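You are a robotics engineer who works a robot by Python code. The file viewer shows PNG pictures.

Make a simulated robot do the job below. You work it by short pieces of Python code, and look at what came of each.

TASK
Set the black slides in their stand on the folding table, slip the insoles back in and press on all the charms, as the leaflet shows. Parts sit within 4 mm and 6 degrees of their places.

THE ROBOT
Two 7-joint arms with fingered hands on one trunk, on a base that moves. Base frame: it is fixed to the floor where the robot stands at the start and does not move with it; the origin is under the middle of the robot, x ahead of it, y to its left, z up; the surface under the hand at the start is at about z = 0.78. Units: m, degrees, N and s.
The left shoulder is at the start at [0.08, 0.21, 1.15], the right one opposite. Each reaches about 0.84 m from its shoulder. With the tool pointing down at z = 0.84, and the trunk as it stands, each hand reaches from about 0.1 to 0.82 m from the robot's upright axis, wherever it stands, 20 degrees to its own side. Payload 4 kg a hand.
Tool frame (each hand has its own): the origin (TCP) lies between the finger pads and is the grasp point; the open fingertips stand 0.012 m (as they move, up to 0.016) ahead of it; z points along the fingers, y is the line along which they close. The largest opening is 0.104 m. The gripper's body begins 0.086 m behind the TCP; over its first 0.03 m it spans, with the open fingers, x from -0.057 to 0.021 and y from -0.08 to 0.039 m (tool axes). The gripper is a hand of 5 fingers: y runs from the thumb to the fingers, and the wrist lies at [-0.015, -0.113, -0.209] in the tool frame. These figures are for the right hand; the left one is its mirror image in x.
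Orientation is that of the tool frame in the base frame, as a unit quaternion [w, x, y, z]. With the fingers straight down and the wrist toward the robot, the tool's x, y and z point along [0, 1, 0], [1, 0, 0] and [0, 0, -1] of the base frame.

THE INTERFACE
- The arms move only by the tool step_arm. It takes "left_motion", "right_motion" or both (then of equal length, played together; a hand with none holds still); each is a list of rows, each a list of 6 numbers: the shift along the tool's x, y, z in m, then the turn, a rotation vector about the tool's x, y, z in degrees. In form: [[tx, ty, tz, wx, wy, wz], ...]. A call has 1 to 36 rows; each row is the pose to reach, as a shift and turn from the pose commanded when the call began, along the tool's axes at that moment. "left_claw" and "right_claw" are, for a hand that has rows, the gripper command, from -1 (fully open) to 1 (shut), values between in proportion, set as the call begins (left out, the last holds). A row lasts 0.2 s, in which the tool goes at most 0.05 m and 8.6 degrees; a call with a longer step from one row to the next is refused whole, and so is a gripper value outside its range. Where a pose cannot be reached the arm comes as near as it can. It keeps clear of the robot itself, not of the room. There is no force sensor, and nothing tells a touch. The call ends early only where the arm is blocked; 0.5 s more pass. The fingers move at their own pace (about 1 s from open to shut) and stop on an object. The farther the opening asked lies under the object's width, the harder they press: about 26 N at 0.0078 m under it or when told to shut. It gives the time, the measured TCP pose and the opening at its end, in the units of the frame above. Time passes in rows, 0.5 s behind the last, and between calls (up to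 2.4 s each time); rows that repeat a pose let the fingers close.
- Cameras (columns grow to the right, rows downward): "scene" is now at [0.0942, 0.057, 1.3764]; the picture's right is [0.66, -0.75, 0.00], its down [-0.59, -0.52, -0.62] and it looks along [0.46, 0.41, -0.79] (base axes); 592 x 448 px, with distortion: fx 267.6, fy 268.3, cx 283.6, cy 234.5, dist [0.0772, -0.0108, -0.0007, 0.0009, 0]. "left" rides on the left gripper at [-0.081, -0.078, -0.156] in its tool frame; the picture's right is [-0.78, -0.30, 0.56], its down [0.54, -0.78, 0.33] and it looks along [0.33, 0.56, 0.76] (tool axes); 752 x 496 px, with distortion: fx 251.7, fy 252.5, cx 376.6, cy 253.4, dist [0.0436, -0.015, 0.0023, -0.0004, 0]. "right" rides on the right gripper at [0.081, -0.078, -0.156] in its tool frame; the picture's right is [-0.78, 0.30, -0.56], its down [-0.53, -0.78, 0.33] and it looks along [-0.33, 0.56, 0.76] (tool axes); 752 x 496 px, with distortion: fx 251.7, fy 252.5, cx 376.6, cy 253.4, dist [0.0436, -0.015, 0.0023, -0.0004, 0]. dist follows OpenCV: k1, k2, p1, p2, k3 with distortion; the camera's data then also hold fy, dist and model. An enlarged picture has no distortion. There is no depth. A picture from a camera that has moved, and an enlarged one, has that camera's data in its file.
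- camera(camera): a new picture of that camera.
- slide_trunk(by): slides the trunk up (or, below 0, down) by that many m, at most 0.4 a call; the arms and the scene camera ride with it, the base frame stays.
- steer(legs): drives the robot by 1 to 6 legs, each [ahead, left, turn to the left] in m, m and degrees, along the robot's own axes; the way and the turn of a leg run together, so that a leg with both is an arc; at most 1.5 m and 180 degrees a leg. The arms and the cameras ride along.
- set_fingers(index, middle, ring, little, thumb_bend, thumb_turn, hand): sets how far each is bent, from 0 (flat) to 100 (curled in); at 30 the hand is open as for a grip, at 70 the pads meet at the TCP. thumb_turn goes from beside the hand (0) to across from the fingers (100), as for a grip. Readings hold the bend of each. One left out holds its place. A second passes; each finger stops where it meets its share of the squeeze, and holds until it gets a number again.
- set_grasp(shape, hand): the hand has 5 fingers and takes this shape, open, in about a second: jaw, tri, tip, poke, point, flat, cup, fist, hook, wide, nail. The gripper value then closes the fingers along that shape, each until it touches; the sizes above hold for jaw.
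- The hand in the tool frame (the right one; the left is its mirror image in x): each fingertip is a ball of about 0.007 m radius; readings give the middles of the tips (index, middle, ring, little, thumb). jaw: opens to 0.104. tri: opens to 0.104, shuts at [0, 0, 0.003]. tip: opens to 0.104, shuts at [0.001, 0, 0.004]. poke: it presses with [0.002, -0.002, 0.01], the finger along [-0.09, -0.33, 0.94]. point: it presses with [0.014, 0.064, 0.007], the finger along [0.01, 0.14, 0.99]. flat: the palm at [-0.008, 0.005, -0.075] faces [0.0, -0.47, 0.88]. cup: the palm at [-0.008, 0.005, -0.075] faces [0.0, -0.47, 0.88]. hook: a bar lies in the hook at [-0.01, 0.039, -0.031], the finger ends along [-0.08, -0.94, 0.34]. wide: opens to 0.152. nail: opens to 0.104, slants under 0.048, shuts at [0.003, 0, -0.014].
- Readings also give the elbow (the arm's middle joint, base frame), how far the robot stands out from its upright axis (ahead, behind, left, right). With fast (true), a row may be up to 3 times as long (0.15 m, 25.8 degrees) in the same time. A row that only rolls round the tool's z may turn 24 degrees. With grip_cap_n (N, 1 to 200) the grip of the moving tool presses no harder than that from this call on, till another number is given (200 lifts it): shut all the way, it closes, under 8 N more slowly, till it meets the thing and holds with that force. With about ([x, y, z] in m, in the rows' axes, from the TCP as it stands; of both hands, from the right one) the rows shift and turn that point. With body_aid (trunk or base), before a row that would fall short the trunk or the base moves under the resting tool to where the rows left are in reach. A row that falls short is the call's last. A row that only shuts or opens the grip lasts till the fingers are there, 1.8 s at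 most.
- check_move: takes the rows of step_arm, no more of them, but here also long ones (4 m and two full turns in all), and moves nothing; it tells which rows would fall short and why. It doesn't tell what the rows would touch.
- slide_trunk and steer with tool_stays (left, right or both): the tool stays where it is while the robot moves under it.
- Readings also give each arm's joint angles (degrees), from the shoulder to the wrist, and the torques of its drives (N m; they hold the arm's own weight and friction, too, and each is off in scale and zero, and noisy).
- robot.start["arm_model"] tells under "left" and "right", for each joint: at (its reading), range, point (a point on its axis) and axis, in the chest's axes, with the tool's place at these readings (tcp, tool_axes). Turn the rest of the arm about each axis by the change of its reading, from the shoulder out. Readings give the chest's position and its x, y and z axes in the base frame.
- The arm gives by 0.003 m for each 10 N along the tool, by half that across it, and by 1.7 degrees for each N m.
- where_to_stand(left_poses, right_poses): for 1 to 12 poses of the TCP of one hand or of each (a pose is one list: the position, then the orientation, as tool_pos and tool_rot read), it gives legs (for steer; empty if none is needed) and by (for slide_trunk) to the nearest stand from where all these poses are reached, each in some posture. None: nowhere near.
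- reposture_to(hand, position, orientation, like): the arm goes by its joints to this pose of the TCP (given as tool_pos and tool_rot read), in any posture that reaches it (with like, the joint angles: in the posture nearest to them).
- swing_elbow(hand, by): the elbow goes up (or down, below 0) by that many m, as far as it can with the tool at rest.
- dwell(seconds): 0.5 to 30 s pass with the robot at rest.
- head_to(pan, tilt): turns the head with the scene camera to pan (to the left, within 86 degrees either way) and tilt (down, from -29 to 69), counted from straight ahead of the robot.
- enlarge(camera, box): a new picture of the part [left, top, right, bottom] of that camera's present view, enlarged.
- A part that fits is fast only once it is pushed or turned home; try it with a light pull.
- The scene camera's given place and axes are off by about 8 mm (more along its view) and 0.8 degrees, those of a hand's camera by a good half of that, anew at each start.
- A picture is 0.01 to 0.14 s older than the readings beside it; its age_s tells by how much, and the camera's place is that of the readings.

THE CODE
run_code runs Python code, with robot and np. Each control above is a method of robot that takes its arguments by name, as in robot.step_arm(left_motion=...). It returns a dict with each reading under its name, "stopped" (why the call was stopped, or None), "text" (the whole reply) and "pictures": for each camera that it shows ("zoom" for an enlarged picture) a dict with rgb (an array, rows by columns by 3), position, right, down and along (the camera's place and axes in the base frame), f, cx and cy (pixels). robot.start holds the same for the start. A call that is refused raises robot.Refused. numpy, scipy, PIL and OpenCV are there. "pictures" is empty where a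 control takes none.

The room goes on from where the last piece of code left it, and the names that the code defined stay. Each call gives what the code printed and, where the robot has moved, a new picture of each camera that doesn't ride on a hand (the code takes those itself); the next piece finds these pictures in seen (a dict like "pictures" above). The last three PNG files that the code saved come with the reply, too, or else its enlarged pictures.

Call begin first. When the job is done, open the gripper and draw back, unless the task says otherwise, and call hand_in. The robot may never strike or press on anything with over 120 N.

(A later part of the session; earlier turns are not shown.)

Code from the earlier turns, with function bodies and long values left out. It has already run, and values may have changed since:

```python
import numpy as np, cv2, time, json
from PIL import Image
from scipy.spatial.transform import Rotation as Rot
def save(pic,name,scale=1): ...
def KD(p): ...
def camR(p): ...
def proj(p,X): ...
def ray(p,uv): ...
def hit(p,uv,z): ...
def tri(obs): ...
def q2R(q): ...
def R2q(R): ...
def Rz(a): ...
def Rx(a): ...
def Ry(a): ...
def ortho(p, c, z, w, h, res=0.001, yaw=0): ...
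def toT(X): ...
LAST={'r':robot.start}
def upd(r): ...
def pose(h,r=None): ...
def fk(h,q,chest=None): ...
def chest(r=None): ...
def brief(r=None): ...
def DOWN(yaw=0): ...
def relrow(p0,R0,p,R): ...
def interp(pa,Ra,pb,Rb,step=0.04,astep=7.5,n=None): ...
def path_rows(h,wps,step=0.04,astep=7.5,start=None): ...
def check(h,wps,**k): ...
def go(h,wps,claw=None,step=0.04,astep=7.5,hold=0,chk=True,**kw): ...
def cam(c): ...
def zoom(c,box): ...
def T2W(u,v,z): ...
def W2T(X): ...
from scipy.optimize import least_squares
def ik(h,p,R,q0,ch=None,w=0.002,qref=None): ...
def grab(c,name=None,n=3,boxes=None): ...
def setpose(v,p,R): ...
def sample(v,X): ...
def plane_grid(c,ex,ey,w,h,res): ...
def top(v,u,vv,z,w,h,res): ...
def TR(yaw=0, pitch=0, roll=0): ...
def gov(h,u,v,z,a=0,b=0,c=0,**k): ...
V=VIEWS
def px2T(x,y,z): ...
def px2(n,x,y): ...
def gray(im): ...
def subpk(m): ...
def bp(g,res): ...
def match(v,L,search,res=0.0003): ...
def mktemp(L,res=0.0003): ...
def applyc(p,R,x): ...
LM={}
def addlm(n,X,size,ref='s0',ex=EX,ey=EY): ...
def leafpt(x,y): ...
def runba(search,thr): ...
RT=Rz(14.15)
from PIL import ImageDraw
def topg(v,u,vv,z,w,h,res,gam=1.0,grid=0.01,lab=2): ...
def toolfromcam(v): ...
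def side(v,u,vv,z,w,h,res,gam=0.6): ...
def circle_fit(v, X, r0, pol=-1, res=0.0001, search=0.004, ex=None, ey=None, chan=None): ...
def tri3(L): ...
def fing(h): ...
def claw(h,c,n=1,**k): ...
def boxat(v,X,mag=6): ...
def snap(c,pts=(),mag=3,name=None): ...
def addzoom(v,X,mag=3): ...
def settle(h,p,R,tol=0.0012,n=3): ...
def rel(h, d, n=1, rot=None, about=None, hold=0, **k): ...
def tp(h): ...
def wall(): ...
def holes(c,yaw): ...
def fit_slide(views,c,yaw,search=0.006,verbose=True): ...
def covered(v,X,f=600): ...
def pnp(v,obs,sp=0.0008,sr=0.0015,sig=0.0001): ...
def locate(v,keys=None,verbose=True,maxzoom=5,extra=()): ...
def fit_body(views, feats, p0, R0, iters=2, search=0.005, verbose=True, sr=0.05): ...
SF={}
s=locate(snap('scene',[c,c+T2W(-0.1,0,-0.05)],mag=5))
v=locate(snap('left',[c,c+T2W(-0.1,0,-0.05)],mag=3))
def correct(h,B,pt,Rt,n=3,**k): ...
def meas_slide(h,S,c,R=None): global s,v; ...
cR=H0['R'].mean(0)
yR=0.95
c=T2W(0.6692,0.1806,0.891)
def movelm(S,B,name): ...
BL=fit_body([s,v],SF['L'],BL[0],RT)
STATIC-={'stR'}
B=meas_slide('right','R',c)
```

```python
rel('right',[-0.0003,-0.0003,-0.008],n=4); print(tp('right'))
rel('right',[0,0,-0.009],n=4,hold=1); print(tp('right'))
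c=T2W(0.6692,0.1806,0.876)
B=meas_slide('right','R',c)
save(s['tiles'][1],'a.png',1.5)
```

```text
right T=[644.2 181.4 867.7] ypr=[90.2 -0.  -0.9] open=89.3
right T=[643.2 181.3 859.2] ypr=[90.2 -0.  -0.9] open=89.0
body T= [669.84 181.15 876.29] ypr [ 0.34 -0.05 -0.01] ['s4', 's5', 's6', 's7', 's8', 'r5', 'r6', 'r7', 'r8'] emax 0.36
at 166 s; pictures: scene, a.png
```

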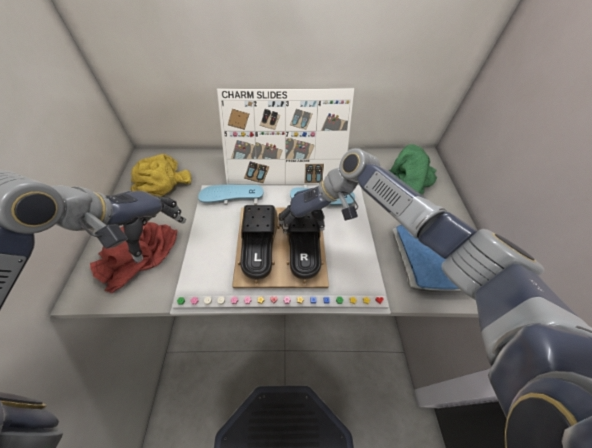

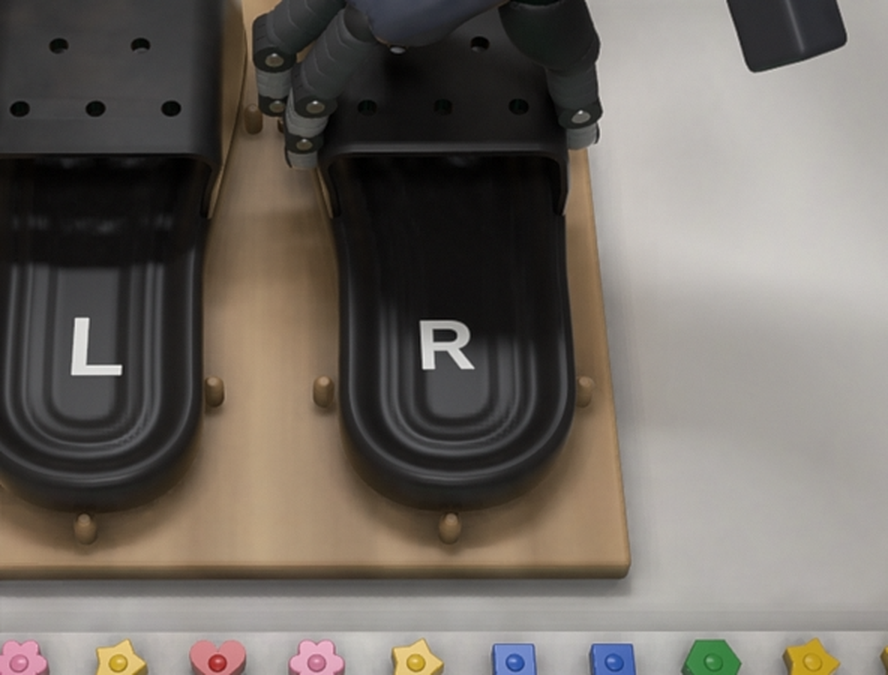

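```python
rel('right',[0,0,-0.002],n=2); print(tp('right'))
rel('right',[0,0,0.003],n=2)
claw('right',-1,n=3); print(tp('right')); fing('right')
rel('right',[0,0,0.07],n=7); print(tp('right'))
gov('right',0.58,0.04,0.96,55,0,0,hold=1); print(wall())
BR=meas_slide('right','R',c); addzoom(s,BL[0],5); addzoom(v,BL[0],3); addzoom(v,BL[0]+T2W(-0.1,0,-0.05),3)
BL=fit_body([s,v],SF['L'],BL[0],RT)
save(v,'a.png',1.5)
save(np.hstack([topg(x,0.625,0.245,0.829,0.28,0.30,0.0004,0.6) for x in (s,v)]),'b.png')
```

```text
right T=[643.3 181.2 859. ] ypr=[90.3 -0.  -0.9] open=88.9
right T=[642.8 182.1 860.3] ypr=[90.1  0.1 -0.9] open=103.8
right tri 0.1038 [30.0, 30.0, 95.0, 96.0, 30.0, 97.0] [  9.4  59.3   3.1  -9.   59.2   4.2 -25.2  -7.5 -55.3 -35.9  -7.9 -62.1   0.1 -60.6   0.2]
right T=[641.3 181.5 931.7] ypr=[90.1  0.1 -0.9] open=103.8
(0.065, 0.082)
body T= [668.54 179.27 876.52] ypr [-0.26  0.08 -0.03] ['s0', 's1', 's3', 's4', 's5', 's6', 's7', 's8', 'r0', 'r1', 'r3', 'r4', 'r5', 'r6', 'r7', 'r8'] emax 0.35
body T= [669.36 309.6  876.19] ypr [ 0.07  0.05 -0.06] ['s0', 's1', 's2', 's3', 's4', 's5', 's6', 's7', 's8', 'r0', 'r1', 'r2', 'r3', 'r4', 'r5', 'r6', 'r7', 'r8'] emax 0.16
at 178 s; pictures: scene, a.png, b.png
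```

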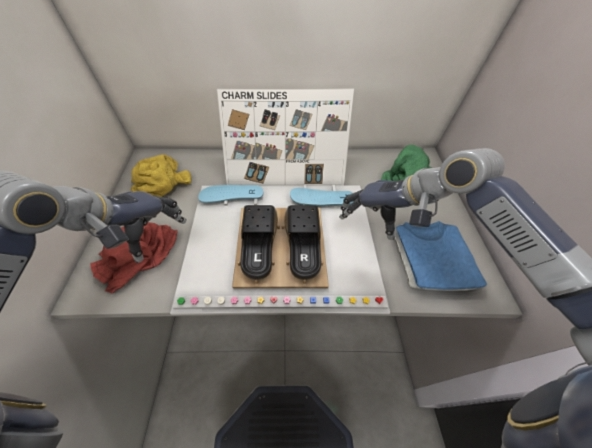

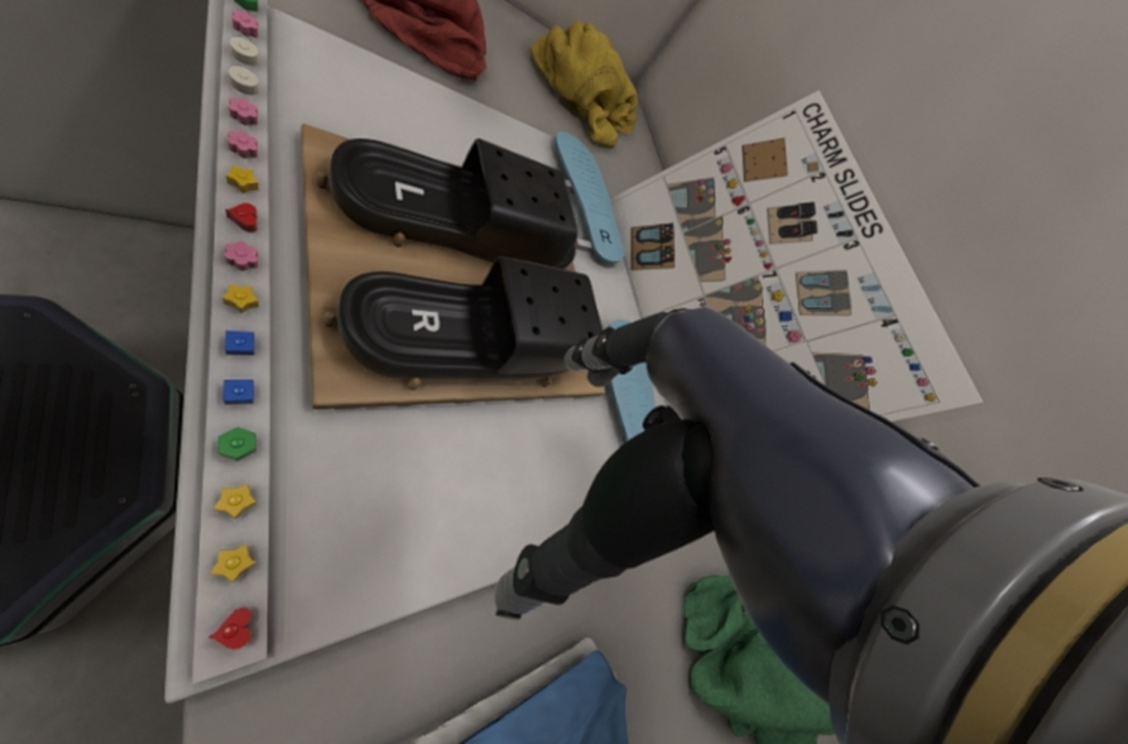

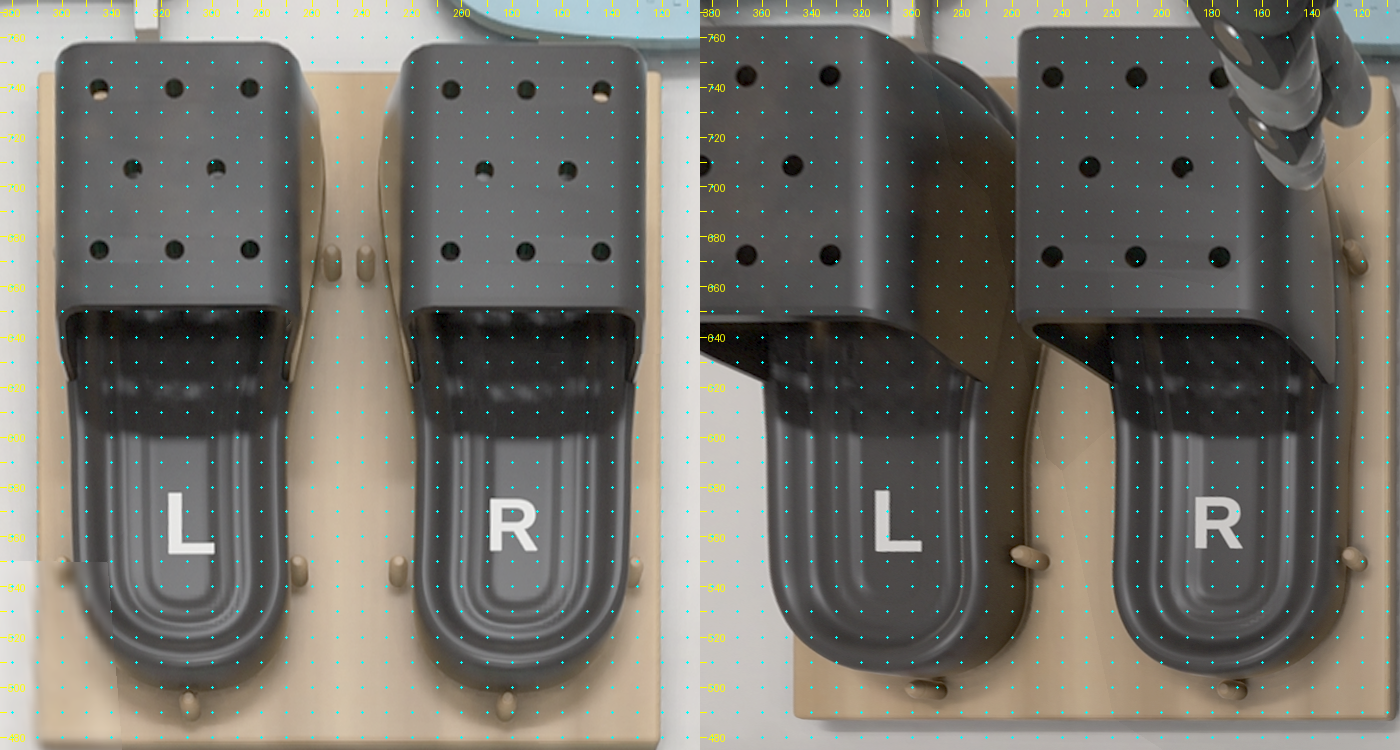

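```python
movelm('L',BL,'slL2'); movelm('R',BR,'slR2'); STATIC|={'slR2'}
gov('right',0.52,0.0,1.0,20,0,0)
def blue(im):
    f=im.astype(np.float32); return (f[...,2]-f[...,0])/(f.sum(2)/3+15)
def outline(views,u,vv,z,res=0.0002):
    M=None
    for n in views:
        im=top(V[n],u,vv,z,0.25,0.11,res); m=cv2.GaussianBlur(blue(im),(0,0),1.0)>0.12
        M=m if M is None else M&m
    M=cv2.morphologyEx(M.astype(np.uint8),cv2.MORPH_OPEN,np.ones((9,9),np.uint8))
    cs,_=cv2.findContours(M,cv2.RETR_EXTERNAL,cv2.CHAIN_APPROX_NONE); c=max(cs,key=cv2.contourArea)[:,0].astype(float)
    H,W=M.shape; return np.c_[u-(c[:,1]-(H-1)/2)*res,vv-(c[:,0]-(W-1)/2)*res],M
def outline_top(n,u,vv,z,res=0.0002):
    im=top(V[n],u,vv,z,0.25,0.11,res); b=cv2.GaussianBlur(im[...,2].astype(np.float32),(0,0),1.0); bl=cv2.GaussianBlur(blue(im),(0,0),1.0)
    ref=np.median(b[bl>0.2]); M=((bl>0.13)&(b>0.72*ref)).astype(np.uint8)
    M=cv2.morphologyEx(M,cv2.MORPH_CLOSE,np.ones((7,7),np.uint8)); M=cv2.morphologyEx(M,cv2.MORPH_OPEN,np.ones((15,15),np.uint8))
    cs,_=cv2.findContours(M,cv2.RETR_EXTERNAL,cv2.CHAIN_APPROX_NONE); c=max(cs,key=cv2.contourArea)[:,0].astype(float)
    H,W=M.shape; return np.c_[u-(c[:,1]-(H-1)/2)*res,vv-(c[:,0]-(W-1)/2)*res]
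OL=outline_top('l2',0.815,0.107,0.810); OL2=outline_top('r2',0.815,0.107,0.810); OR=outline_top('r3',0.83,0.412,0.8098); OR2=outline_top('r1',0.83,0.412,0.8098)
for O in (OL,OL2,OR,OR2):
    v0=O[:,1].min(); print('heel',v0,'len',O[:,1].max()-v0)
    for d in (25,40,60,80,100,120,140,160,180,195):
        m=np.abs(O[:,1]-v0-d/1000)<0.0005; print('  ',d,round(O[m,0].min()*1000,1),round(O[m,0].max()*1000,1),end=';')
    print()
q=LAST['r']['left_joint angles']
for P,Rr in [(T2W(0.8375,0.352,0.8115),TR(0)),(T2W(0.8085,0.044,0.8115),TR(0)),(T2W(0.8085,0.044,0.92),TR(0)),(T2W(0.45,0.31,0.85),TR(-90)),(T2W(0.57,0.18,0.84),TR(-90))]:
    qq,e=ik('left',P,Rr,q,w=0.01); print(qq.round(0),round(e,2),W2T(fk('left',qq,chest())[2][[3,5]]).ravel())
```

```text
!! right stopped None err mm [ 2.4  1.2 -1.5]
heel -0.0009000000000000119 len 0.21580000000000002
   25 780.7 838.1;   40 779.9 837.5;   60 779.5 837.3;   80 779.1 837.9;   100 777.7 839.9;   120 777.1 843.9;   140 778.1 847.7;   160 779.7 851.3;   180 782.9 853.5;   195 788.7 853.1;
heel -0.0011000000000000038 len 0.2152
   25 780.7 838.1;   40 780.1 837.7;   60 779.9 837.3;   80 779.5 837.5;   100 777.9 839.9;   120 777.3 843.9;   140 777.9 847.7;   160 779.7 851.3;   180 782.9 853.5;   195 788.7 852.9;
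heel 0.30529999999999996 len 0.21480000000000005
   25 807.9 865.9;   40 808.1 866.3;   60 807.9 866.1;   80 807.3 865.9;   100 804.3 866.9;   120 799.7 867.1;   140 795.5 865.7;   160 791.7 863.7;   180 789.1 860.3;   195 789.5 854.1;
heel 0.30529999999999996 len 0.21439999999999998
   25 808.1 866.1;   40 808.3 866.5;   60 808.3 866.5;   80 807.5 866.1;   100 804.7 867.1;   120 800.3 867.3;   140 795.9 865.9;   160 791.9 863.9;   180 789.3 860.5;   195 789.7 854.5;
[ -7.  67. -77.   3.  64. -29.  18.] 14.47 [0.4305 0.4352 1.128  0.7029 0.37   1.0187]
[ -33.   67. -100.    3.   59.  -27.   65.] 79.66 [0.4005 0.3122 1.1376 0.6115 0.1349 1.0171]
[-34.  77. -91.   3.  59. -38.  54.] 53.1 [0.411  0.3022 1.1822 0.6344 0.1127 1.1143]
[ 57.  42. -94.  98.  71. -70. -54.] 0.0 [0.2454 0.6261 1.026  0.465  0.4235 1.0592]
[ 12.  53. -73.  61.  79. -61. -55.] 0.01 [0.3816 0.5145 1.0632 0.585  0.2935 1.0492]
at 182 s; pictures: scene
```

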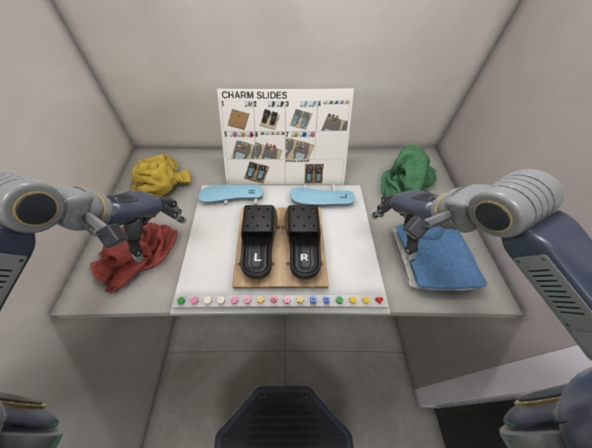

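```python
cp,cR_=chest()
def tryst(du,dv,dz,dyaw,tests,h='left',q0=None):
    ch=(cp+T2W(du,dv,dz),Rz(dyaw)@cR_); q=q0 or [30,45,-70,70,50,-60,0]
    print('stand',du,dv,dz,dyaw)
    for t in tests:
        qq,e=ik(h,T2W(*t[:3]),TR(*t[3:]),q,ch=ch,w=0.01); print('  ',t,qq.round(0),round(e,1),W2T(fk(h,qq,ch)[2][3]).round(3))
tests=[(0.8375,0.352,0.8115,0),(0.8085,0.044,0.8115,0),(0.8085,0.044,0.92,0),(0.44,0.31,0.85,-90),(0.57,0.31,0.84,-90),(0.44,0.18,0.85,-90),(0.57,0.18,0.84,-90)]
tryst(0.12,-0.03,0,0,tests); tryst(0.10,-0.05,-0.03,-10,tests)
for t in [(0.42,-0.10,1.0,0,20),(0.45,-0.10,1.0,10,40),(0.42,-0.12,0.97,0,30)]:
    qq,e=ik('right',T2W(*t[:3]),TR(*t[3:]),[30,15,-20,120,0,-60,0],w=0.02); print(t,qq.round(0),round(e,1),W2T(fk('right',qq,chest())[2][[3,5]]).round(3).ravel())
```

```text
stand 0.12 -0.03 0 0
   (0.8375, 0.352, 0.8115, 0) [ 23.  47. -65.  58.  21. -52.  35.] 0.0 [0.464 0.517 1.037]
   (0.8085, 0.044, 0.8115, 0) [-37.  67. -76.   7.  38. -46.  64.] 0.0 [0.507 0.269 1.126]
   (0.8085, 0.044, 0.92, 0) [-25.  71. -69.  33.  30. -66.  64.] 0.0 [0.54  0.316 1.146]
   (0.44, 0.31, 0.85, -90) [  74.   65. -131.  121.   70.  -41.  -41.] 0.0 [0.335 0.688 1.136]
   (0.57, 0.31, 0.84, -90) [ 63.  41. -95.  97.  73. -71. -60.] 0.0 [0.346 0.604 1.026]
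   (0.44, 0.18, 0.85, -90) [  45.   48. -118.  115.   47.  -51.  -11.] 0.0 [0.424 0.593 1.056]
   (0.57, 0.18, 0.84, -90) [ 35.  40. -88.  92.  63. -63. -41.] 0.0 [0.421 0.544 1.02 ]
stand 0.1 -0.05 -0.03 -10
   (0.8375, 0.352, 0.8115, 0) [ 41.  45. -63.  67.  22. -58.  29.] 0.0 [0.456 0.501 0.999]
   (0.8085, 0.044, 0.8115, 0) [-10.  61. -69.  39.  21. -61.  68.] 0.0 [0.541 0.313 1.066]
   (0.8085, 0.044, 0.92, 0) [ -5.  68. -65.  51.  25. -76.  63.] 0.0 [0.561 0.326 1.099]
   (0.44, 0.31, 0.85, -90) [  96.   70. -129.  127.   79.  -47.  -52.] 0.0 [0.294 0.667 1.131]
   (0.57, 0.31, 0.84, -90) [ 82.  45. -96. 103.  77. -76. -62.] 0.0 [0.337 0.588 1.008]
   (0.44, 0.18, 0.85, -90) [  62.   57. -122.  124.   50.  -50.   -9.] 0.0 [0.435 0.593 1.065]
   (0.57, 0.18, 0.84, -90) [ 55.  43. -92. 101.  66. -67. -40.] 0.0 [0.419 0.539 1.   ]
(0.42, -0.1, 1.0, 0, 20) [ 52.  -7.   7. 136.  47. -90. -41.] 0.0 [ 0.126  0.072  0.953  0.242 -0.115  1.158]
(0.45, -0.1, 1.0, 10, 40) [ 57. -11.  10. 123.  74. -81. -65.] 0.0 [ 0.119  0.092  0.958  0.235 -0.153  1.087]
(0.42, -0.12, 0.97, 0, 30) [ 54. -16.  14. 127.  63. -78. -60.] 0.0 [ 0.103  0.111  0.966  0.217 -0.135  1.095]
at 182 s; pictures: none, as the robot has not moved
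```

```python
P=T2W(0.44,-0.02,1.02); Rr=TR(5,20)
for q0 in ([30,20,-20,130,20,-95,0],[40,30,-40,130,20,-95,20]):
    qq,e=ik('right',P,Rr,q0,w=0.02); print(qq.round(0),e,W2T(fk('right',qq,chest())[2][[3,5]]).round(3).ravel())
qq,e=ik('right',P,Rr,[40,20,-30,130,20,-95,10],w=0.02)
r=upd(robot.reposture_to(hand='right',position=P.tolist(),orientation=R2q(Rr),like=qq.tolist())); brief(); print(wall())
gov('left',0.52,0.47,1.0,0,0,0); print(wall())
```

```text
[ 41. -10.  -4. 144.  33. -86. -29.] 0.020520200577837783 [ 0.102  0.074  0.957  0.264 -0.05   1.178]
[ 53. -11. -16. 144.  33. -87. -31.] 0.03090201767268767 [ 0.109  0.084  0.958  0.264 -0.05   1.178]
t=188.8 stopped=None base=[0.0186, 0.2484, 14.6] chestz=1.248 out=[0.515, 0.27, 0.525, 0.426]
 left p=[0.3785, 0.6107, 1.0003] q=[0.001, 0.798, 0.602, 0.003] open=0.0964 J=[78.2, 54.7, -74.5, 113.4, 64.7, -78.3, -6.6] el=[0.0099, 0.7128, 1.0703]
 right p=[0.4303, 0.0884, 1.0194] q=[0.099, 0.571, 0.802, 0.142] open=0.1038 J=[-48.3, -42.8, 67.0, 143.9, 37.6, -59.2, 7.0] el=[0.0348, -0.1145, 1.0352]
(0.065, 0.174)
!! left stopped None err mm [ 3.1 -1.3  1. ]
(0.082, 0.175)
at 190 s; pictures: scene
```

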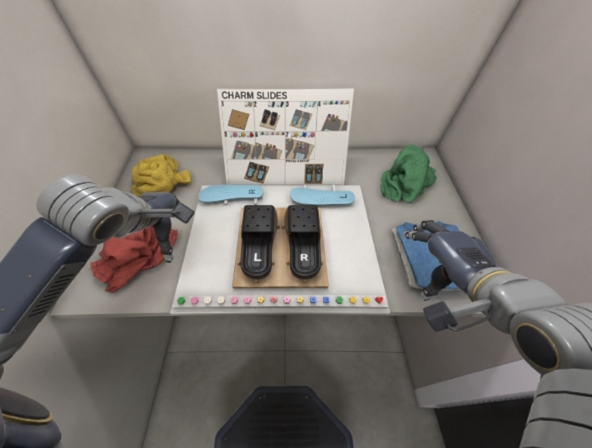

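```python
r=upd(robot.steer(legs=[[0.11,-0.04,0],[0,0,-8]])); brief()
r=upd(robot.slide_trunk(by=-0.03)); r=upd(robot.head_to(pan=5,tilt=62)); upd(robot.dwell(seconds=1)); brief(); print(wall())
s=snap('scene',[T2W(0.6,0.25,0.83),T2W(0.82,0.35,0.81),T2W(0.82,0.08,0.81)],mag=3); locate(s)
v=snap('left'); locate(v)
```

```text
t=194.1 stopped=None base=[0.1347, 0.2393, 6.5] chestz=1.249 out=[0.525, 0.27, 0.507, 0.427]
 left p=[0.5563, 0.5143, 0.9992] q=[-0.003, 0.667, 0.745, -0.001] open=0.0964 J=[66.9, 51.6, -77.3, 121.4, 36.2, -89.1, 36.2] el=[0.2396, 0.6845, 1.0574]
 right p=[0.5237, 0.0183, 1.0184] q=[0.108, 0.627, 0.76, 0.135] open=0.1038 J=[-48.1, -42.8, 66.8, 143.8, 37.7, -59.1, 6.9] el=[0.1019, -0.1224, 1.0316]
t=197.4 stopped=None base=[0.1347, 0.2393, 6.5] chestz=1.222 out=[0.524, 0.27, 0.507, 0.423]
 left p=[0.554, 0.5154, 0.9698] q=[-0.001, 0.668, 0.745, 0.0] open=0.0964 J=[67.2, 51.2, -77.7, 121.3, 35.7, -88.7, 36.1] el=[0.2358, 0.6831, 1.0284]
 right p=[0.5227, 0.0209, 0.9896] q=[0.109, 0.626, 0.76, 0.134] open=0.1038 J=[-47.5, -42.7, 65.7, 143.5, 37.1, -58.5, 6.7] el=[0.0995, -0.1229, 1.0076]
(0.12, 0.14)
locate scene 22 ['slR2', 'inL', 'slL2', 'inR'] dp [-0.59 -0.07  0.32] dr [0.04 0.   0.02] emax 0.25
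locate left 13 ['slR2', 'inL', 'slL2', 'inR'] dp [-0.91  0.11  0.38] dr [-0.01  0.09  0.08] emax 0.33
at 199 s; pictures: scene, 579_zoom.png, 580_zoom.png, 581_zoom.png
```

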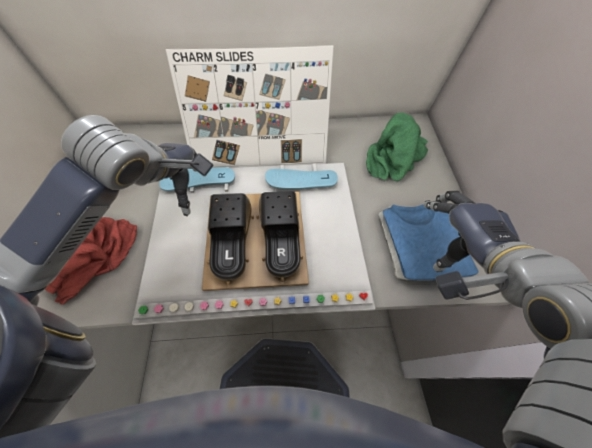

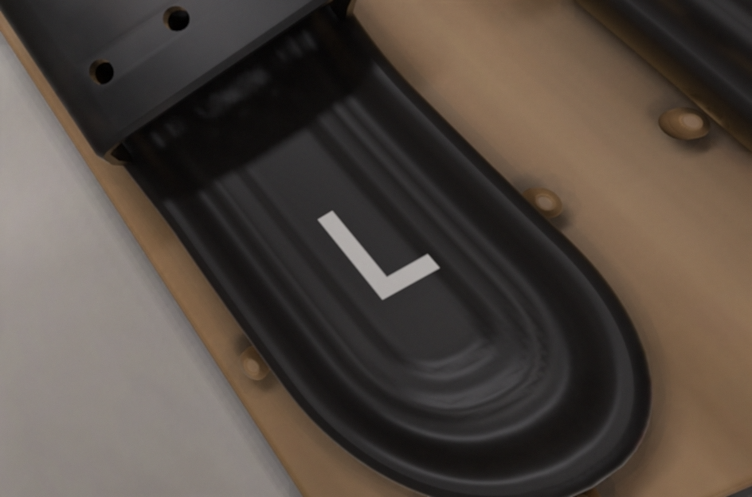

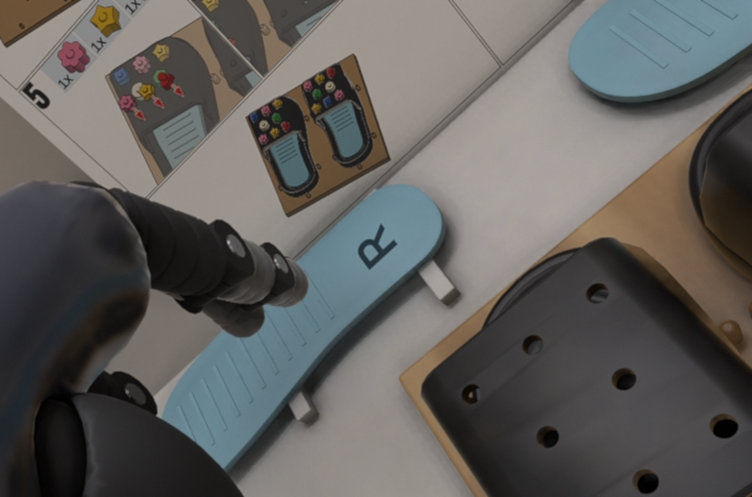

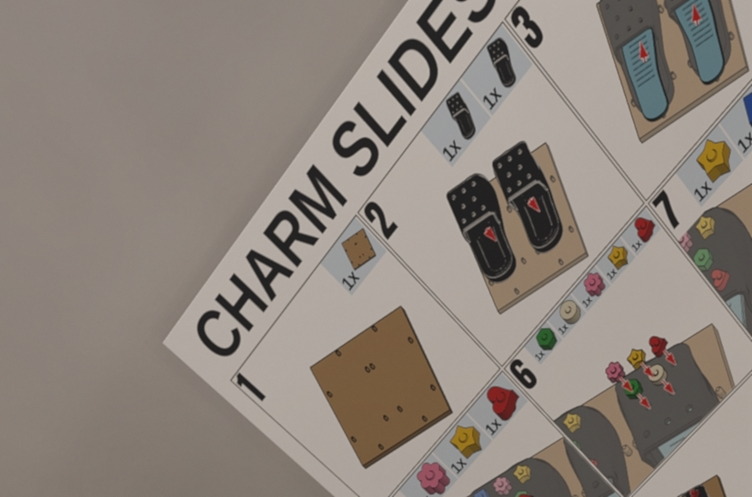

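```python
lib11 = r'''
def edge_obs(v,P,N,search,inner=0.0025,okfun=None,frac=0.5,minc=0.10):
    # P: outline points (world), N: outward normals in the face's plane. Returns offsets along N (nan if none)
    st=0.0001; t=np.arange(-search-inner,search+0.001,st); Tn=np.roll(P,-1,0)-np.roll(P,1,0); Tn/=np.linalg.norm(Tn,axis=1)[:,None]
    im=np.mean([sample(v,P[:,None]+N[:,None]*t[None,:,None]+k*0.0003*Tn[:,None]).astype(np.float32) for k in (-1,0,1)],0)
    im=cv2.GaussianBlur(im,(5,1),1.2); out=np.full(len(P),np.nan); n0=int(inner*0.6/st)
    for i in range(len(P)):
        ref=im[i,:n0].mean(0)
        if okfun is not None and not okfun(ref): continue
        d=np.linalg.norm(im[i]-ref,axis=1)/(np.linalg.norm(ref)+1)
        if d[:n0].max()>0.09: continue
        j=np.nonzero(d>minc*1.5)[0]
        if len(j)==0: continue
        top_=d[j[0]:j[0]+7].max(); k=np.nonzero(d>top_*frac)[0][0]
        if k<=n0: continue
        out[i]=t[k-1]+st*(top_*frac-d[k-1])/(d[k]-d[k-1])
    return out
def fit_outline(views,O,ON,p0,R0,okfun,searches=(0.006,0.002,0.001),patches=(),sp=0.01,sr=0.05,verbose=True,inner=0.0025):
    p,R=np.array(p0),np.array(R0)
    for search in searches:
        rows=[]; prs=[]
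        for v in views:
            P=O@R.T+p; N=ON@R.T; off=edge_obs(v,P,N,search,inner,okfun); ok=np.isfinite(off)
            Y=P[ok]+N[ok]*off[ok,None]; Tn=np.cross(R[:,2],N[ok]); n=np.cross(Y-v['position'],Tn); n/=np.linalg.norm(n,axis=1)[:,None]
            rows.append((O[ok],n,(n*Y).sum(1)))
            for f in patches:
                L=dict(f[2]); L['X']=p+R@f[1]; L['ex']=R@f[3]; L['ey']=R@f[4]; m=match(v,L,max(search,0.002))
                if m is not None and m[1]>0.65: d=m[2]-v['position']; prs.append((f[1],v['position'],d/np.linalg.norm(d)))
        A=np.vstack([r[0] for r in rows]); Nn=np.vstack([r[1] for r in rows]); b=np.concatenate([r[2] for r in rows])
        def g(x):
            pp,RR=applyc(p0,R0,x); r=(((A@RR.T+pp)*Nn).sum(1)-b)/0.0002
            e=[np.cross(pp+RR@a-o,d)/0.0001 for a,o,d in prs]
            return np.r_[r,np.ravel(e),x[:3]/sp,x[3:]/sr]
        x0=np.r_[R0.T@(p-p0),Rot.from_matrix(R0.T@R).as_rotvec()]
        s=least_squares(g,x0,x_scale=1e-3,loss='soft_l1',f_scale=max(1,search/0.001)); s=least_squares(g,s.x,x_scale=1e-3,loss='cauchy',f_scale=1.5); p,R=applyc(p0,R0,s.x)
    e=np.abs(s.fun[:len(b)])*0.2
    if verbose: print('outline T=',(W2T(p)*1000).round(2),'ypr',Rot.from_matrix(RT.T@R).as_euler('ZYX',degrees=True).round(2),'n',[len(r[0]) for r in rows],'patches',len(prs),'med %.2f inl %.2f'%(np.median(e),(e<0.4).mean()))
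    return p,R
def resample(c,n,sm=3):
    c=np.vstack([c,c[:1]]); d=np.r_[0,np.cumsum(np.linalg.norm(np.diff(c,axis=0),axis=1))]; t=np.linspace(0,d[-1],n*8,endpoint=False)
    from scipy.ndimage import gaussian_filter1d
    c=np.c_[np.interp(t,d,c[:,0]),np.interp(t,d,c[:,1])]; c=gaussian_filter1d(c,sm,axis=0,mode='wrap')
    if np.sum(c[:,0]*np.roll(c[:,1],-1)-c[:,1]*np.roll(c[:,0],-1))<0: c=c[::-1]
    tg=np.roll(c,-4,0)-np.roll(c,4,0); tg/=np.linalg.norm(tg,axis=1)[:,None]
    return np.c_[c[::8],np.zeros(n)],np.c_[tg[::8,1],-tg[::8,0],np.zeros(n)]
def isblue(c): return (c[2]-c[0])/(c.mean()+15)>0.14 and c.mean()>25
def draw(pic,pts,col=(255,0,0),scale=1.5,im=None):
    I=im or Image.fromarray(pic['rgb']).resize((int(pic['rgb'].shape[1]*scale),int(pic['rgb'].shape[0]*scale)),Image.LANCZOS); d=ImageDraw.Draw(I)
    for x,y in (proj(pic,np.asarray(pts).reshape(-1,3))+0.5)*scale-0.5: d.ellipse([x-1.2,y-1.2,x+1.2,y+1.2],fill=col)
    return I
'''
open('lib11.py','w').write(lib11); exec(lib11)
# yaw from the ribs
for n,u,vv in (('r2',0.815,0.135),('l2',0.815,0.135),('r2',0.833,0.44),('r3',0.833,0.44)):
    g=top(V[n],u,vv,0.810,0.115,0.03,0.0001).astype(np.float32).mean(2); g=cv2.GaussianBlur(g,(0,0),1.5); g=np.gradient(g,axis=1)
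    a=g[:100].mean(0); b=g[-100:].mean(0); cc=np.array([np.dot(a[20:-20],np.roll(b,-k)[20:-20]) for k in range(-12,13)]); k=np.argmax(cc); k=k+0.5*(cc[k-1]-cc[k+1])/(cc[k-1]-2*cc[k]+cc[k+1])-12
    print(n,vv,np.degrees(k/200))
```

```text
r2 0.135 -0.010933003763160075
l2 0.135 -0.05866542966338217
r2 0.44 1.3476458079640525
r3 0.44 1.296030392840252
at 199 s; pictures: none, as the robot has not moved
```

```python
INS={}
for S,O,p,y in (('L',OL2,(0.8088,-0.0011,0.810),0.0),('R',OR,(0.8364,0.3053,0.8098),1.32)):
    R=Rz(90+y); b=(O-np.array(p[:2]))@R[:2,:2]; P,N=resample(b,120); L_=LM['in'+S]; pw=T2W(*p); Rw=RT@R
    INS[S]=dict(O=P,N=N,p=pw,R=Rw,patch=[('patch',Rw.T@(L_['X']-pw),L_,Rw.T@L_['ex'],Rw.T@L_['ey'])])
    print(S,[(d,round(b[np.abs(b[:,0]-d/1000)<0.0005,1].min()*1000,1),round(b[np.abs(b[:,0]-d/1000)<0.0005,1].max()*1000,1)) for d in (25,40,60,80,120,160,180,195)])
P=INS['L']['O']*1000
for a in range(130,-1,-10):
    x=P[:,0]-149.2-a; m=x>-50
    if not m.any(): continue
    ym=np.interp(x,[-48,20,52],[-39.5,-50,-50]); yl=np.interp(x,[-48,0,52],[43.7,43.7,36])
    lo=(ym-P[:,1]-3.6)[m].max(); hi=(yl-P[:,1]-3.6)[m].min(); print(a,round(lo,1),round(hi,1))
STATIC-={'inL'}
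claw('left',-0.5,grip_cap_n=200); fing('left')
gL=INS['L']['p']+INS['L']['R']@[0.044,0,0]
print(W2T(gL))
go('left',[(T2W(0.76,0.20,0.95),TR(0)),(gL+[0,0,0.09],TR(0),0.03)],hold=1); print(tp('left'),wall()); brief()
s=locate(snap('scene',[T2W(0.81,0.08,0.81)],mag=4)); v=locate(snap('left',[T2W(0.81,0.04,0.81)],mag=2.5))
I=INS['L']; B=fit_outline([s,v],I['O'],I['N'],I['p'],I['R'],isblue,patches=I['patch'])
draw(v['tiles'][0],I['O']@B[1].T+B[0]).save('a.png')
```

```text
L [(25, np.float64(-29.3), np.float64(28.1)), (40, np.float64(-28.9), np.float64(28.7)), (60, np.float64(-28.5), np.float64(28.9)), (80, np.float64(-28.7), np.float64(29.3)), (120, np.float64(-35.1), np.float64(31.5)), (160, np.float64(-42.5), np.float64(29.1)), (180, np.float64(-44.7), np.float64(25.9)), (195, np.float64(-44.1), np.float64(20.1))]
R [(25, np.float64(-30.1), np.float64(27.9)), (40, np.float64(-30.8), np.float64(27.4)), (60, np.float64(-31.1), np.float64(27.1)), (80, np.float64(-31.6), np.float64(27.3)), (120, np.float64(-33.5), np.float64(33.6)), (160, np.float64(-31.0), np.float64(40.8)), (180, np.float64(-27.8), np.float64(43.2)), (195, np.float64(-21.8), np.float64(42.6))]
110 -7.9 35.2
100 -0.6 25.4
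90 1.2 18.4
80 1.4 14.2
70 0.7 12.6
60 -0.6 10.9
50 -1.9 10.0
40 -3.5 9.4
30 -5.0 9.0
20 -6.6 8.6
10 -8.1 8.6
0 -8.8 8.6
left tri 0.0795 [40.0, 40.0, 95.0, 96.0, 39.0, 99.0] [ -9.   46.    4.2   9.   46.5   3.7  24.5  -6.8 -56.3  36.3  -8.3 -62.1  -0.5 -46.5   2.6]
[0.8088 0.0429 0.81  ]
left T=[809.3  42.1 900.1] ypr=[ 0.1 -0.2  0.1] open=79.0 (0.343, 0.138)
t=205.7 stopped=None base=[0.1346, 0.2393, 6.5] chestz=1.219 out=[0.706, 0.27, 0.284, 0.425]
 left p=[0.7744, 0.2387, 0.9001] q=[-0.002, 0.614, 0.789, -0.001] open=0.0790 J=[-10.3, 66.8, -65.7, 48.1, 23.9, -73.9, 65.3] el=[0.4636, 0.4563, 1.0929]
 right p=[0.523, 0.0201, 0.9902] q=[0.109, 0.626, 0.76, 0.134] open=0.1038 J=[-47.7, -42.7, 66.3, 143.9, 37.5, -58.9, 6.8] el=[0.1028, -0.122, 1.0047]
locate scene 17 ['slR2', 'slL2'] dp [-0.47 -0.03  0.7 ] dr [0.01 0.01 0.02] emax 0.24
locate left 12 [] dp [-1.35  1.43  0.31] dr [-0.11  0.04  0.09] emax 0.25
outline T= [809.91  -2.24 808.22] ypr [90.19 -0.3  -0.64] n [99, 74] patches 2 med 0.18 inl 0.85
at 206 s; pictures: scene, a.png
```

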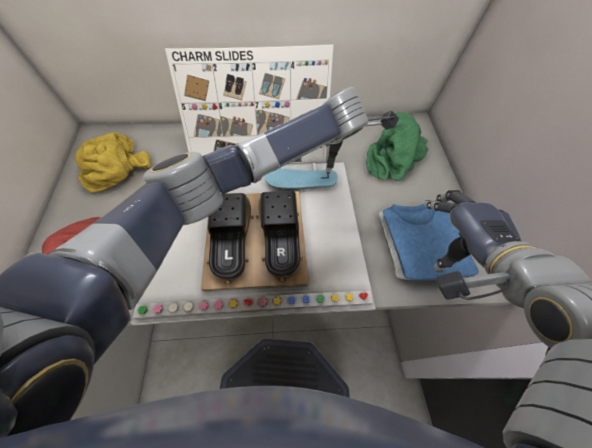

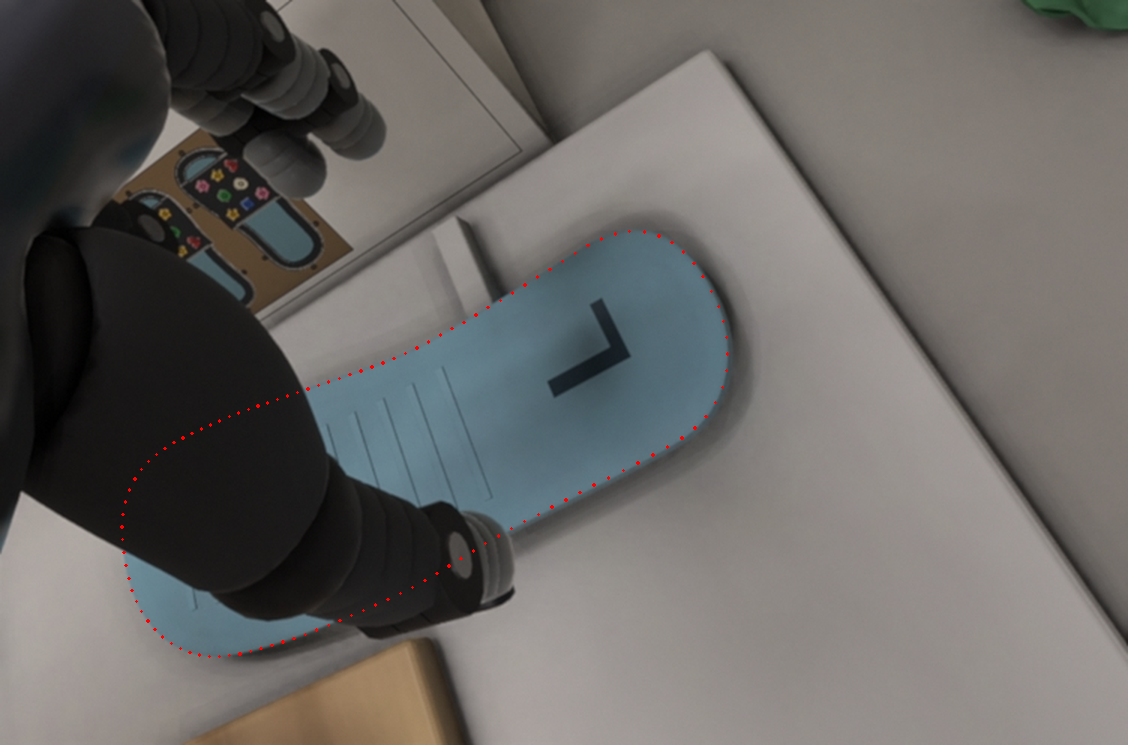

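```python
S='R'; O=OR; p=(0.8381,0.3053,0.8098); y=1.32
R=Rz(90+y); b=(O-np.array(p[:2]))@R[:2,:2]; P,N=resample(b,120); L_=LM['in'+S]; pw=T2W(*p); Rw=RT@R
INS[S]=dict(O=P,N=N,p=pw,R=Rw,patch=[('patch',Rw.T@(L_['X']-pw),L_,Rw.T@L_['ex'],Rw.T@L_['ey'])])
go('left',[(gL+[0,0,0.018],TR(0),0.015)],hold=1); print(settle('left',gL+[0,0,0.018],TR(0)),tp('left')); fing('left')
v=snap('left',[T2W(0.81,0.04,0.81)],mag=2.5)
B=fit_outline([v],I['O'],I['N'],I['p'],I['R'],isblue,patches=I['patch'],sr=0.0005)
p,R=toolfromcam(v); print('tool in insole frame',B[1].T@(p-B[0])*1000)
im=draw(v['tiles'][0],I['O']@B[1].T+B[0]); draw(v['tiles'][0],np.array(LAST['r']['left_fingertips'])@R.T+p,(0,255,0),im=im).save('a.png')
```

```text
!! left stopped None err mm [-2.2 -0.4 -2.1]
[-1.6764 -0.2154  1.1   ] left T=[807.1  42.7 829.1] ypr=[-0.  -0.4  0.4] open=79.0
left tri 0.079 [40.0, 40.0, 95.0, 96.0, 39.0, 99.0] [ -9.   46.    4.2   9.   46.5   3.7  24.5  -6.8 -56.3  36.3  -8.3 -62.1  -0.5 -46.5   2.6]
outline T= [809.39  -2.92 809.39] ypr [89.96  0.01 -0.01] n [61] patches 1 med 0.06 inl 0.89
tool in insole frame [46.2912  1.0972 19.9795]
at 209 s; pictures: scene, a.png
```

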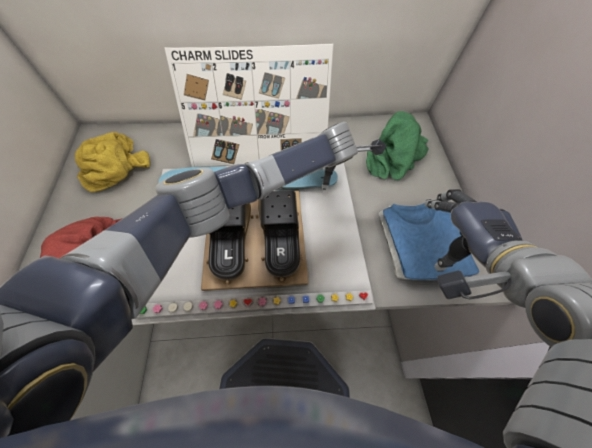

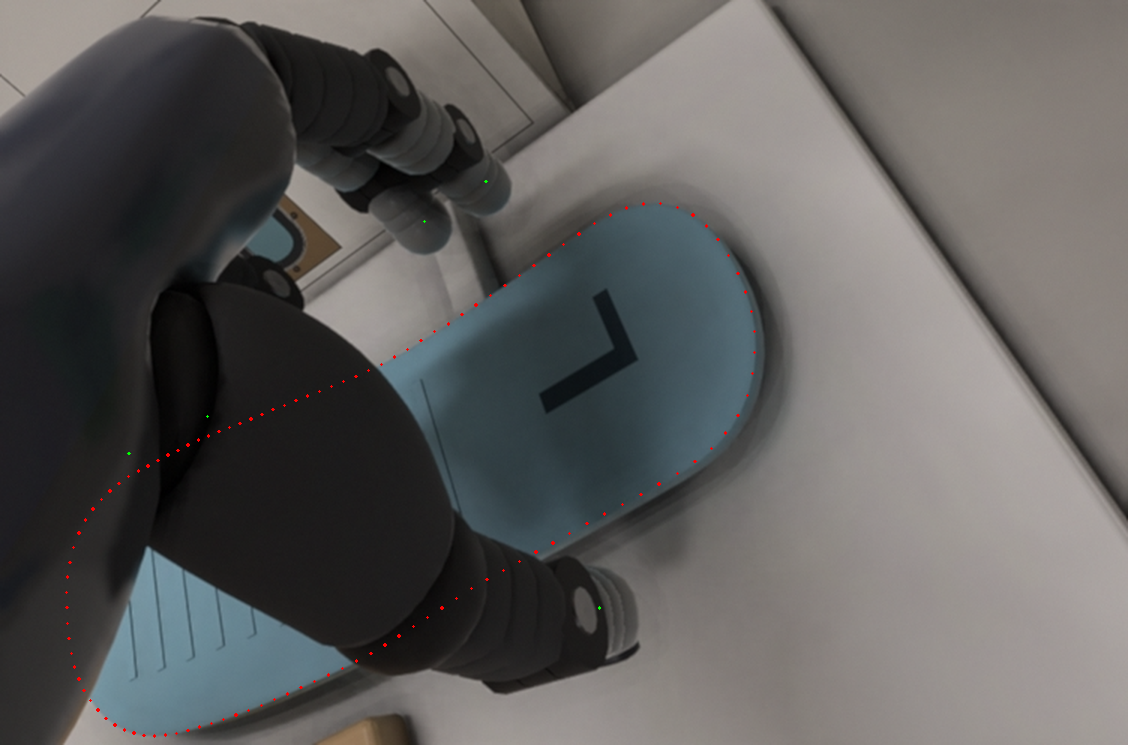

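```python
rel('left',[0.001,-0.0022,-0.0192],n=5,hold=1); print(tp('left'))
def inhand(I,B0=None,sr=0.03):
    global v
    p,R=pose('left'); v=snap('left',[p+R@[-0.01,0,0]],mag=2.2); p,R=toolfromcam(v)
    B=fit_outline([v],I['O'],I['N'],p+R@I['hp'],R@I['hR'],isblue,patches=I['patch'],sr=sr)
    I['hp']=R.T@(B[0]-p); I['hR']=R.T@B[1]; print('  tool in insole frame',(B[1].T@(p-B[0])*1000).round(2))
    return B
p,R=pose('left'); I['hp']=R.T@(I['p']-p); I['hR']=R.T@I['R']
B=inhand(I,sr=0.0005)
claw('left',1,grip_cap_n=20); print(tp('left')); fing('left')
B=inhand(I)
im=draw(v['tiles'][0],I['O']@B[1].T+B[0]); im.save('a.png')
rel('left',[0,0,0.012],n=4,hold=1); print(tp('left')); fing('left')
B=inhand(I)
im=draw(v['tiles'][0],I['O']@B[1].T+B[0]); im.save('b.png')
```

```text
left T=[811.   41.  810.8] ypr=[ 0.1 -0.3  0.4] open=79.0
outline T= [813.83   9.89 795.03] ypr [89.88  0.09  0.03] n [27] patches 0 med 0.10 inl 0.89
  tool in insole frame [31.35  2.69 15.95]
left T=[810.9  41.4 810.5] ypr=[ 0.1 -0.3  0.4] open=51.0
left tri 0.051 [50.0, 50.0, 99.0, 100.0, 51.0, 100.0] [ -9.   33.    4.4   8.   32.4   3.8  24.4  -8.1 -61.3  36.6  -6.5 -67.1  -0.3 -36.3   2.7]
outline T= [821.57   5.01 787.98] ypr [93.09 -0.32  8.45] n [28] patches 0 med 0.30 inl 0.61
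  tool in insole frame [37.32 11.71 21.  ]
left T=[811.8  41.6 821.1] ypr=[ 0.2 -0.4  0.3] open=50.6
left tri 0.0506 [50.0, 50.0, 100.0, 100.0, 51.0, 100.0] [ -9.   33.    4.4   8.   32.4   3.8  24.8  -4.  -66.1  37.3  -6.  -70.    0.  -34.7   3.2]
outline T= [826.89  12.69 785.14] ypr [94.96 -2.88 11.88] n [22] patches 1 med 0.42 inl 0.45
  tool in insole frame [31.58 20.56 31.11]
at 214 s; pictures: scene, a.png, b.png
```

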